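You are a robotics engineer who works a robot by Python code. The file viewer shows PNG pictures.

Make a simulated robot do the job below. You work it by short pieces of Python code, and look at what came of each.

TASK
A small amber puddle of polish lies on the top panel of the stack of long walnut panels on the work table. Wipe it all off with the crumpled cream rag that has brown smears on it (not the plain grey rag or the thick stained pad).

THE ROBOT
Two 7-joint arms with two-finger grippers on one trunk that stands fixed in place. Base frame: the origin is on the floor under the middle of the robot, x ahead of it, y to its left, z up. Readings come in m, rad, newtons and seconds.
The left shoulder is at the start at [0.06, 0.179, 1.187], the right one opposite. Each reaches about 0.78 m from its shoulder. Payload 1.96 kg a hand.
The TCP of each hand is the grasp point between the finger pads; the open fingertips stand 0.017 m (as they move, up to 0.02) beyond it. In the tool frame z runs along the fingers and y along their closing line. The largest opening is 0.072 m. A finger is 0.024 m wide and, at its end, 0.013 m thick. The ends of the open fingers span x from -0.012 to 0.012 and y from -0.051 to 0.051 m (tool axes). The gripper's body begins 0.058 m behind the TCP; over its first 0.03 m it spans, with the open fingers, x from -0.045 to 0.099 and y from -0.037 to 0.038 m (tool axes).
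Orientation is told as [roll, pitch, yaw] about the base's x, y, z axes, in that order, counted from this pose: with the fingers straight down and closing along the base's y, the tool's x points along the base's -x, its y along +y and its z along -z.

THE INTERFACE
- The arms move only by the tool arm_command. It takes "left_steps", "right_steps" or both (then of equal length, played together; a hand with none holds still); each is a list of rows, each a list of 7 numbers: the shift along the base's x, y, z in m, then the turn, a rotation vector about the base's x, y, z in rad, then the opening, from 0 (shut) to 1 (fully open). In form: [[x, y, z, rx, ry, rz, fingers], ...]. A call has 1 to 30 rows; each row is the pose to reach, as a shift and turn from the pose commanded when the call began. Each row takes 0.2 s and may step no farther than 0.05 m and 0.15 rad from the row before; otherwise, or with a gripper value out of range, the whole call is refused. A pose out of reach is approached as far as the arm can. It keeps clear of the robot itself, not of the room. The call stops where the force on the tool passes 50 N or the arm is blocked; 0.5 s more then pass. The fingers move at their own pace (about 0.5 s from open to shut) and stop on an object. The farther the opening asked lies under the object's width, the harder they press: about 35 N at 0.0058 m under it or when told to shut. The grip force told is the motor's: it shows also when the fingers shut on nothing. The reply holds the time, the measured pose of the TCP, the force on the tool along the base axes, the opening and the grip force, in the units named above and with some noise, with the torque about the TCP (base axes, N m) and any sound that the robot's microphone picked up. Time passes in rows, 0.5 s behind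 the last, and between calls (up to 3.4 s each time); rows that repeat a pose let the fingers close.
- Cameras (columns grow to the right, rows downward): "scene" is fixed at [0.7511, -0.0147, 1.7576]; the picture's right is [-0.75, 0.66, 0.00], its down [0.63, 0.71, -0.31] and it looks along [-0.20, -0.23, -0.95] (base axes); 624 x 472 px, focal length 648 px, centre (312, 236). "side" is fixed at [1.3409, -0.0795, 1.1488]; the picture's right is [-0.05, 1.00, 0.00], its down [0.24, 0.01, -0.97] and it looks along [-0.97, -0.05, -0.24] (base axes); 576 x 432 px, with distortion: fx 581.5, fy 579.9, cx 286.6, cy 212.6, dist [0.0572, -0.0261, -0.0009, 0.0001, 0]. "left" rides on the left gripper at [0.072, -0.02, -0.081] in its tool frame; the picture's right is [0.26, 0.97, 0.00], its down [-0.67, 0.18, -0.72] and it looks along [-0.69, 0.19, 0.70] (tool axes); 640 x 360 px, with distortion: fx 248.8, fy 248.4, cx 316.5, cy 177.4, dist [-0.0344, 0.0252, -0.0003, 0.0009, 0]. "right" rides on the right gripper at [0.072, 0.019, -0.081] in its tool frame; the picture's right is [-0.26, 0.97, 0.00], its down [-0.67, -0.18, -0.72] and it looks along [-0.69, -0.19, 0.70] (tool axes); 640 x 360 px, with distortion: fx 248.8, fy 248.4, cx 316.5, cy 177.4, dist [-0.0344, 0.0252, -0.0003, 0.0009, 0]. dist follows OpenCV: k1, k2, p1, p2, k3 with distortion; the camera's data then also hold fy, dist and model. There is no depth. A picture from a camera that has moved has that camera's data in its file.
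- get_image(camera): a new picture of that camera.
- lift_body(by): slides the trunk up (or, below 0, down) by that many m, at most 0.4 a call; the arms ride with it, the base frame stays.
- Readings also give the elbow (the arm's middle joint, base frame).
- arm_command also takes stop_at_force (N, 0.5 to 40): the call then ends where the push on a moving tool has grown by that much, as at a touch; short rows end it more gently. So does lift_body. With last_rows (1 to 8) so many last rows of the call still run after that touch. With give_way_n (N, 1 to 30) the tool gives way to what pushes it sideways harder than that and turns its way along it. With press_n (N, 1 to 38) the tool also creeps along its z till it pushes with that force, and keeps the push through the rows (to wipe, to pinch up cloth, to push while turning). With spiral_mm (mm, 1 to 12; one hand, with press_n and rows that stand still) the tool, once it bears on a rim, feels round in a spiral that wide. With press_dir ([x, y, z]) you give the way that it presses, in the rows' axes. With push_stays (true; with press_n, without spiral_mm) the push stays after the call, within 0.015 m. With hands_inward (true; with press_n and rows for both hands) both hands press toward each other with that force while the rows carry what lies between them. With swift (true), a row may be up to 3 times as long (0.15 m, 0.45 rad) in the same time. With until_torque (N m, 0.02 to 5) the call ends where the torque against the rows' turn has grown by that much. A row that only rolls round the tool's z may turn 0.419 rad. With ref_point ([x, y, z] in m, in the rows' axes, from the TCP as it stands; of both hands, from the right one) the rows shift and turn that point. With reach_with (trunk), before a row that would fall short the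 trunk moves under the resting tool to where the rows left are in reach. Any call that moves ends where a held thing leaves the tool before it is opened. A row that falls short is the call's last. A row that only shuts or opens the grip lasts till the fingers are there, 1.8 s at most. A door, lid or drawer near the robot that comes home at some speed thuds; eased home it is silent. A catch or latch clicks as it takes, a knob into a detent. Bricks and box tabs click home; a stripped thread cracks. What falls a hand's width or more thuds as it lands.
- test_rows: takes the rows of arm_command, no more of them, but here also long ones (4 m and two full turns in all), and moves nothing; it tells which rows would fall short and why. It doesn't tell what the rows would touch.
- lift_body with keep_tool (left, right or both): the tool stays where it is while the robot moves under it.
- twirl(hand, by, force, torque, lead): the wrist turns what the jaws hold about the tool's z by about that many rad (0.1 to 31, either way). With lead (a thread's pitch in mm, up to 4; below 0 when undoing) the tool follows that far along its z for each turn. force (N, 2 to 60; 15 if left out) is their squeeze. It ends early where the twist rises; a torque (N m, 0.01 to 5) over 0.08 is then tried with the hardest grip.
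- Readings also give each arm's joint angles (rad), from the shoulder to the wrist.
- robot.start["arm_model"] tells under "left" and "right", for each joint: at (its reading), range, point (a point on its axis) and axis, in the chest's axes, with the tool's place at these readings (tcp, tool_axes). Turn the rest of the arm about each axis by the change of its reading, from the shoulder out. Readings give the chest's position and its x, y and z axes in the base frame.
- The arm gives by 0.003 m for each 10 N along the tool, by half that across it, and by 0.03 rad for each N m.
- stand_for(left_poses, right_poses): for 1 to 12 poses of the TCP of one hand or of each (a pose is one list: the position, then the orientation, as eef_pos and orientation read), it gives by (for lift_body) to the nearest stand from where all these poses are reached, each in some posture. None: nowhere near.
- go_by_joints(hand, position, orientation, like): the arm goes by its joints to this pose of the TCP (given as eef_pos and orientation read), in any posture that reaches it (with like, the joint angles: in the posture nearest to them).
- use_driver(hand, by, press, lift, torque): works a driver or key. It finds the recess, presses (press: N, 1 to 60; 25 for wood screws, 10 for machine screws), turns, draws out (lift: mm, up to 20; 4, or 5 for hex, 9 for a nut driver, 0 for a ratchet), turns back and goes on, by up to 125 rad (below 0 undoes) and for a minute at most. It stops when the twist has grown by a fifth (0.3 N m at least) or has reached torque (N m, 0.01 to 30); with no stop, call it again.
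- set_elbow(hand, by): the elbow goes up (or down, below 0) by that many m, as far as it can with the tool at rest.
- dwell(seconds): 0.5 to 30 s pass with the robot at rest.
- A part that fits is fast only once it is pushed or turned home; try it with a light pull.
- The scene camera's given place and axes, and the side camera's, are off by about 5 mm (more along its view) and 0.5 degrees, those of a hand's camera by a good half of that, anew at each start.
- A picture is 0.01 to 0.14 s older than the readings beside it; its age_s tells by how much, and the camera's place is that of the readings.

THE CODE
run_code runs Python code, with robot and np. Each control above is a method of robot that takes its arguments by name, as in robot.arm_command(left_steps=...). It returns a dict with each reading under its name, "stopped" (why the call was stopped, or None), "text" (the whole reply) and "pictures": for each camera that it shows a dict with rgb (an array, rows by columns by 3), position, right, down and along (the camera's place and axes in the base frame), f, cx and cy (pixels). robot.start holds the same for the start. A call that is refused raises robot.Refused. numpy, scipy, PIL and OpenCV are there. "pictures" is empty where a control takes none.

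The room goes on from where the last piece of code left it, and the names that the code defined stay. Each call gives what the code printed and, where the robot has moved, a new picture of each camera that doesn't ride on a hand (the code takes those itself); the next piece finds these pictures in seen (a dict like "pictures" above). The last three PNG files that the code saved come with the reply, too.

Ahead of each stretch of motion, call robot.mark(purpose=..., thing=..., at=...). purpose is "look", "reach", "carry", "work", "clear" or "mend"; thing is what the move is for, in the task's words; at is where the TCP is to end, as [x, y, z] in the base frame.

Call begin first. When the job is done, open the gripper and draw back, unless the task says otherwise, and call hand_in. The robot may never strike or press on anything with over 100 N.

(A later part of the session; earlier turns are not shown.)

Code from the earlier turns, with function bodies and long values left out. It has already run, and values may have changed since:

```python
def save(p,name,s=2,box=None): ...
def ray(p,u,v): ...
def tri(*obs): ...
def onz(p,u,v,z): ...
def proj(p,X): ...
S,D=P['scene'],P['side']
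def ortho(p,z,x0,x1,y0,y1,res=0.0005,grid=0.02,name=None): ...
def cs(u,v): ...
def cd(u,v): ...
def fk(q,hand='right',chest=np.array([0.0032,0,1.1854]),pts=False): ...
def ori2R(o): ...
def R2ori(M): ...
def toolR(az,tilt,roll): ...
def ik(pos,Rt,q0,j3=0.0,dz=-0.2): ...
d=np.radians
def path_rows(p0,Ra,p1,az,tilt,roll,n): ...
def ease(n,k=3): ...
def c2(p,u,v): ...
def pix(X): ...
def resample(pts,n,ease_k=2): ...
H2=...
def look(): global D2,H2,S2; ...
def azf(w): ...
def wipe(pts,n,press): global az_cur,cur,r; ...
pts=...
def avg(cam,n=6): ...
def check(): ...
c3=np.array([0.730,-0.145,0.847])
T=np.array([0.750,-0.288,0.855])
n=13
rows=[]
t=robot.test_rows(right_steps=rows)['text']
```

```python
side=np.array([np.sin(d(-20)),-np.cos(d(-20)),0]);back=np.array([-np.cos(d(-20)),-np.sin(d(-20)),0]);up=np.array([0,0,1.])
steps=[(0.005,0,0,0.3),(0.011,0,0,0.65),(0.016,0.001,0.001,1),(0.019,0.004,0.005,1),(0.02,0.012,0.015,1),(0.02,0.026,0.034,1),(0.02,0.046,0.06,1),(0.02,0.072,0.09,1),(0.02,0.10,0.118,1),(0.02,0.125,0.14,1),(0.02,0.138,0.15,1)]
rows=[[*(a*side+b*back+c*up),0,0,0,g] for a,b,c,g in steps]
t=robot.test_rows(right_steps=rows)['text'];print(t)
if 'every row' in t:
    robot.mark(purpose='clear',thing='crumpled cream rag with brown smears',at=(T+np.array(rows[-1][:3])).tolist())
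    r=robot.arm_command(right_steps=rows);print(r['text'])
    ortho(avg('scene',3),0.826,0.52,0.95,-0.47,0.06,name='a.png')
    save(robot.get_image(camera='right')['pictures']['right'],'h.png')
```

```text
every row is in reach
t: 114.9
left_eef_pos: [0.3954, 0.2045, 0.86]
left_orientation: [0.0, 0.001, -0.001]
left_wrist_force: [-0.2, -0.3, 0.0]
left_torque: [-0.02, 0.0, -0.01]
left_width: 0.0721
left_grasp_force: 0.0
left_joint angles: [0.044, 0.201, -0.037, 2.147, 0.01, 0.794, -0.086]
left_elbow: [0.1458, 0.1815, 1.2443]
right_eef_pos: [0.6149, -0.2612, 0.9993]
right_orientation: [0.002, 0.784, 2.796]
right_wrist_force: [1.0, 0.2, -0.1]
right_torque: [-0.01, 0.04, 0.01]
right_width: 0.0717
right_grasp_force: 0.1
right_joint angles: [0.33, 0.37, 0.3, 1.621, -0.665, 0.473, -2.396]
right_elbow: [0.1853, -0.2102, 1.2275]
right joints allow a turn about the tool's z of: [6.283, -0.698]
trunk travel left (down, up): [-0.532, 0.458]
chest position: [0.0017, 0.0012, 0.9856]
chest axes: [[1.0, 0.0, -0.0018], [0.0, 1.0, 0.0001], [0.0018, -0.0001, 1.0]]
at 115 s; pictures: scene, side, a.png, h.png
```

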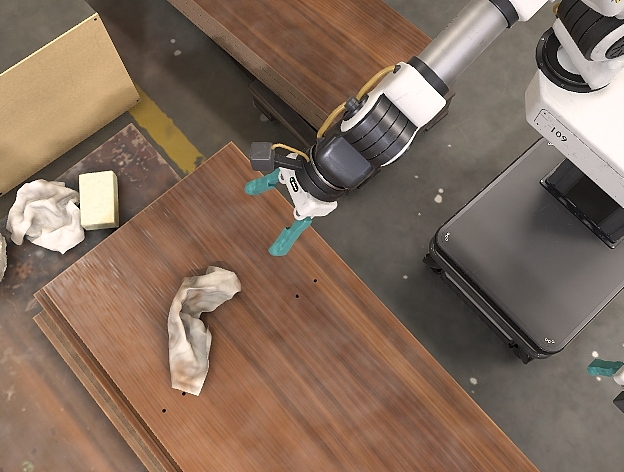

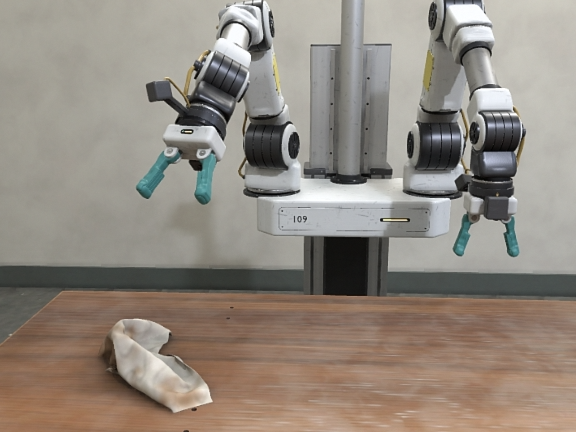

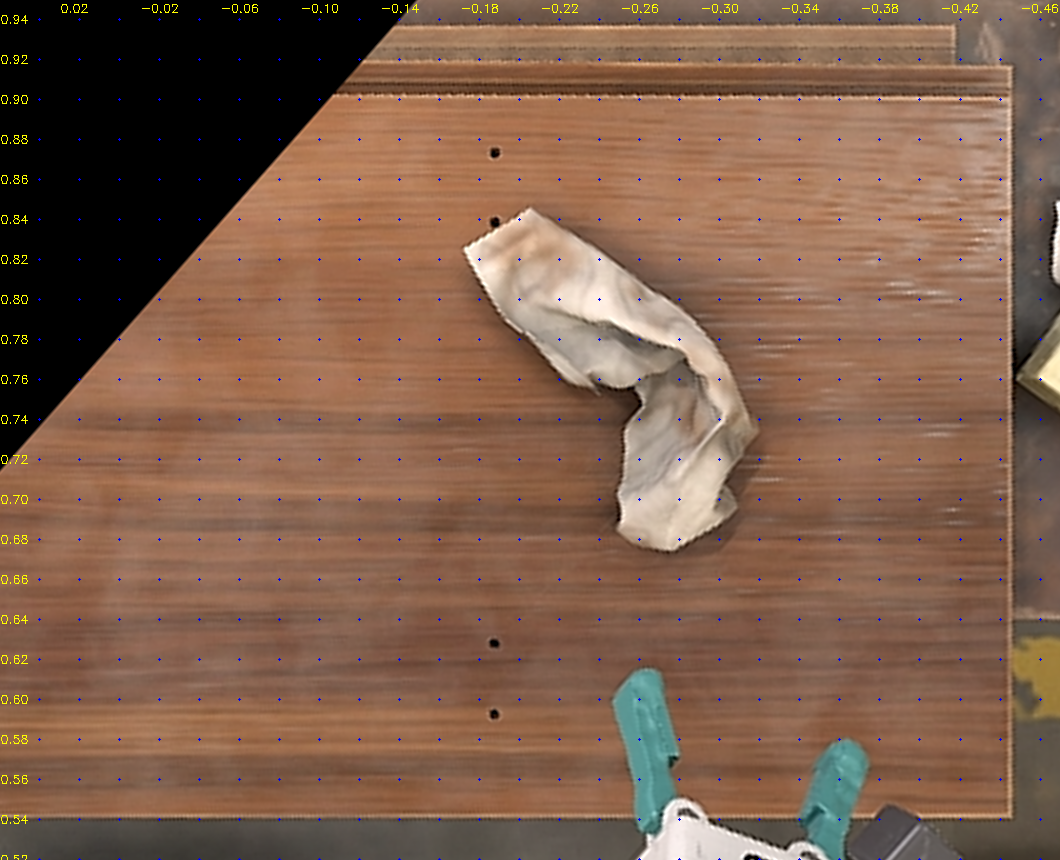

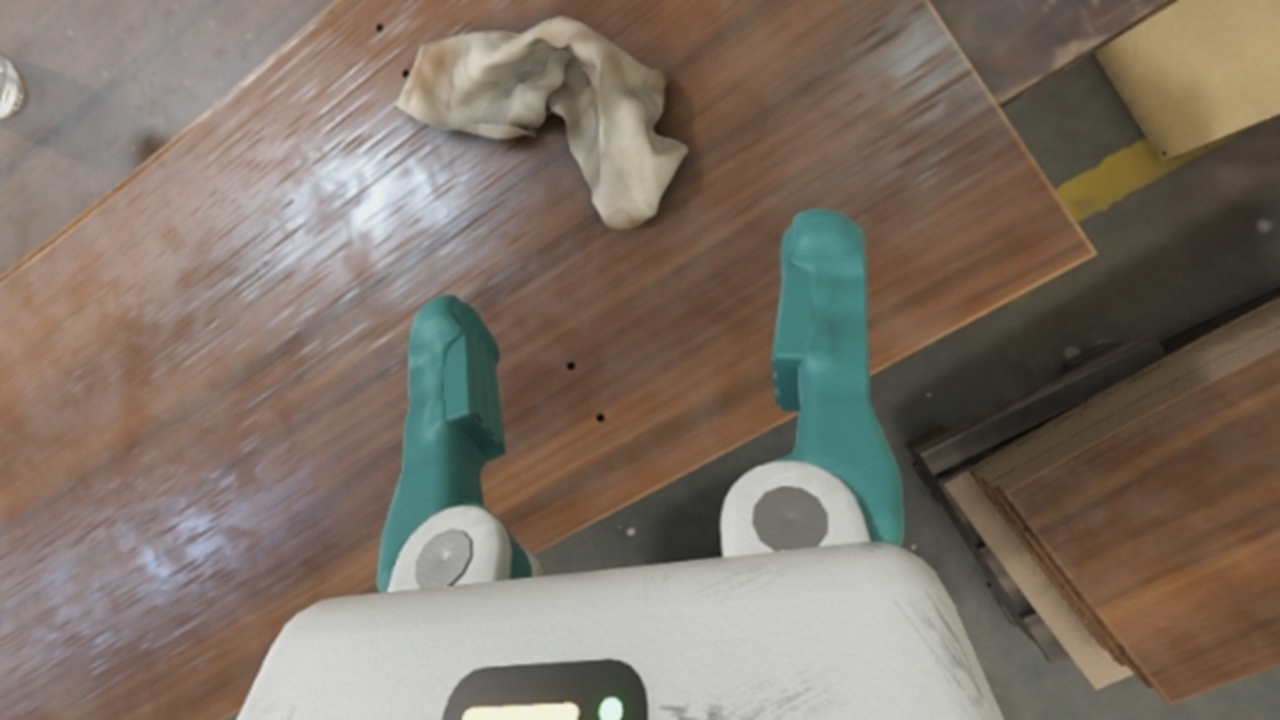

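Request:
hand_in()

```text
Handed in.
```

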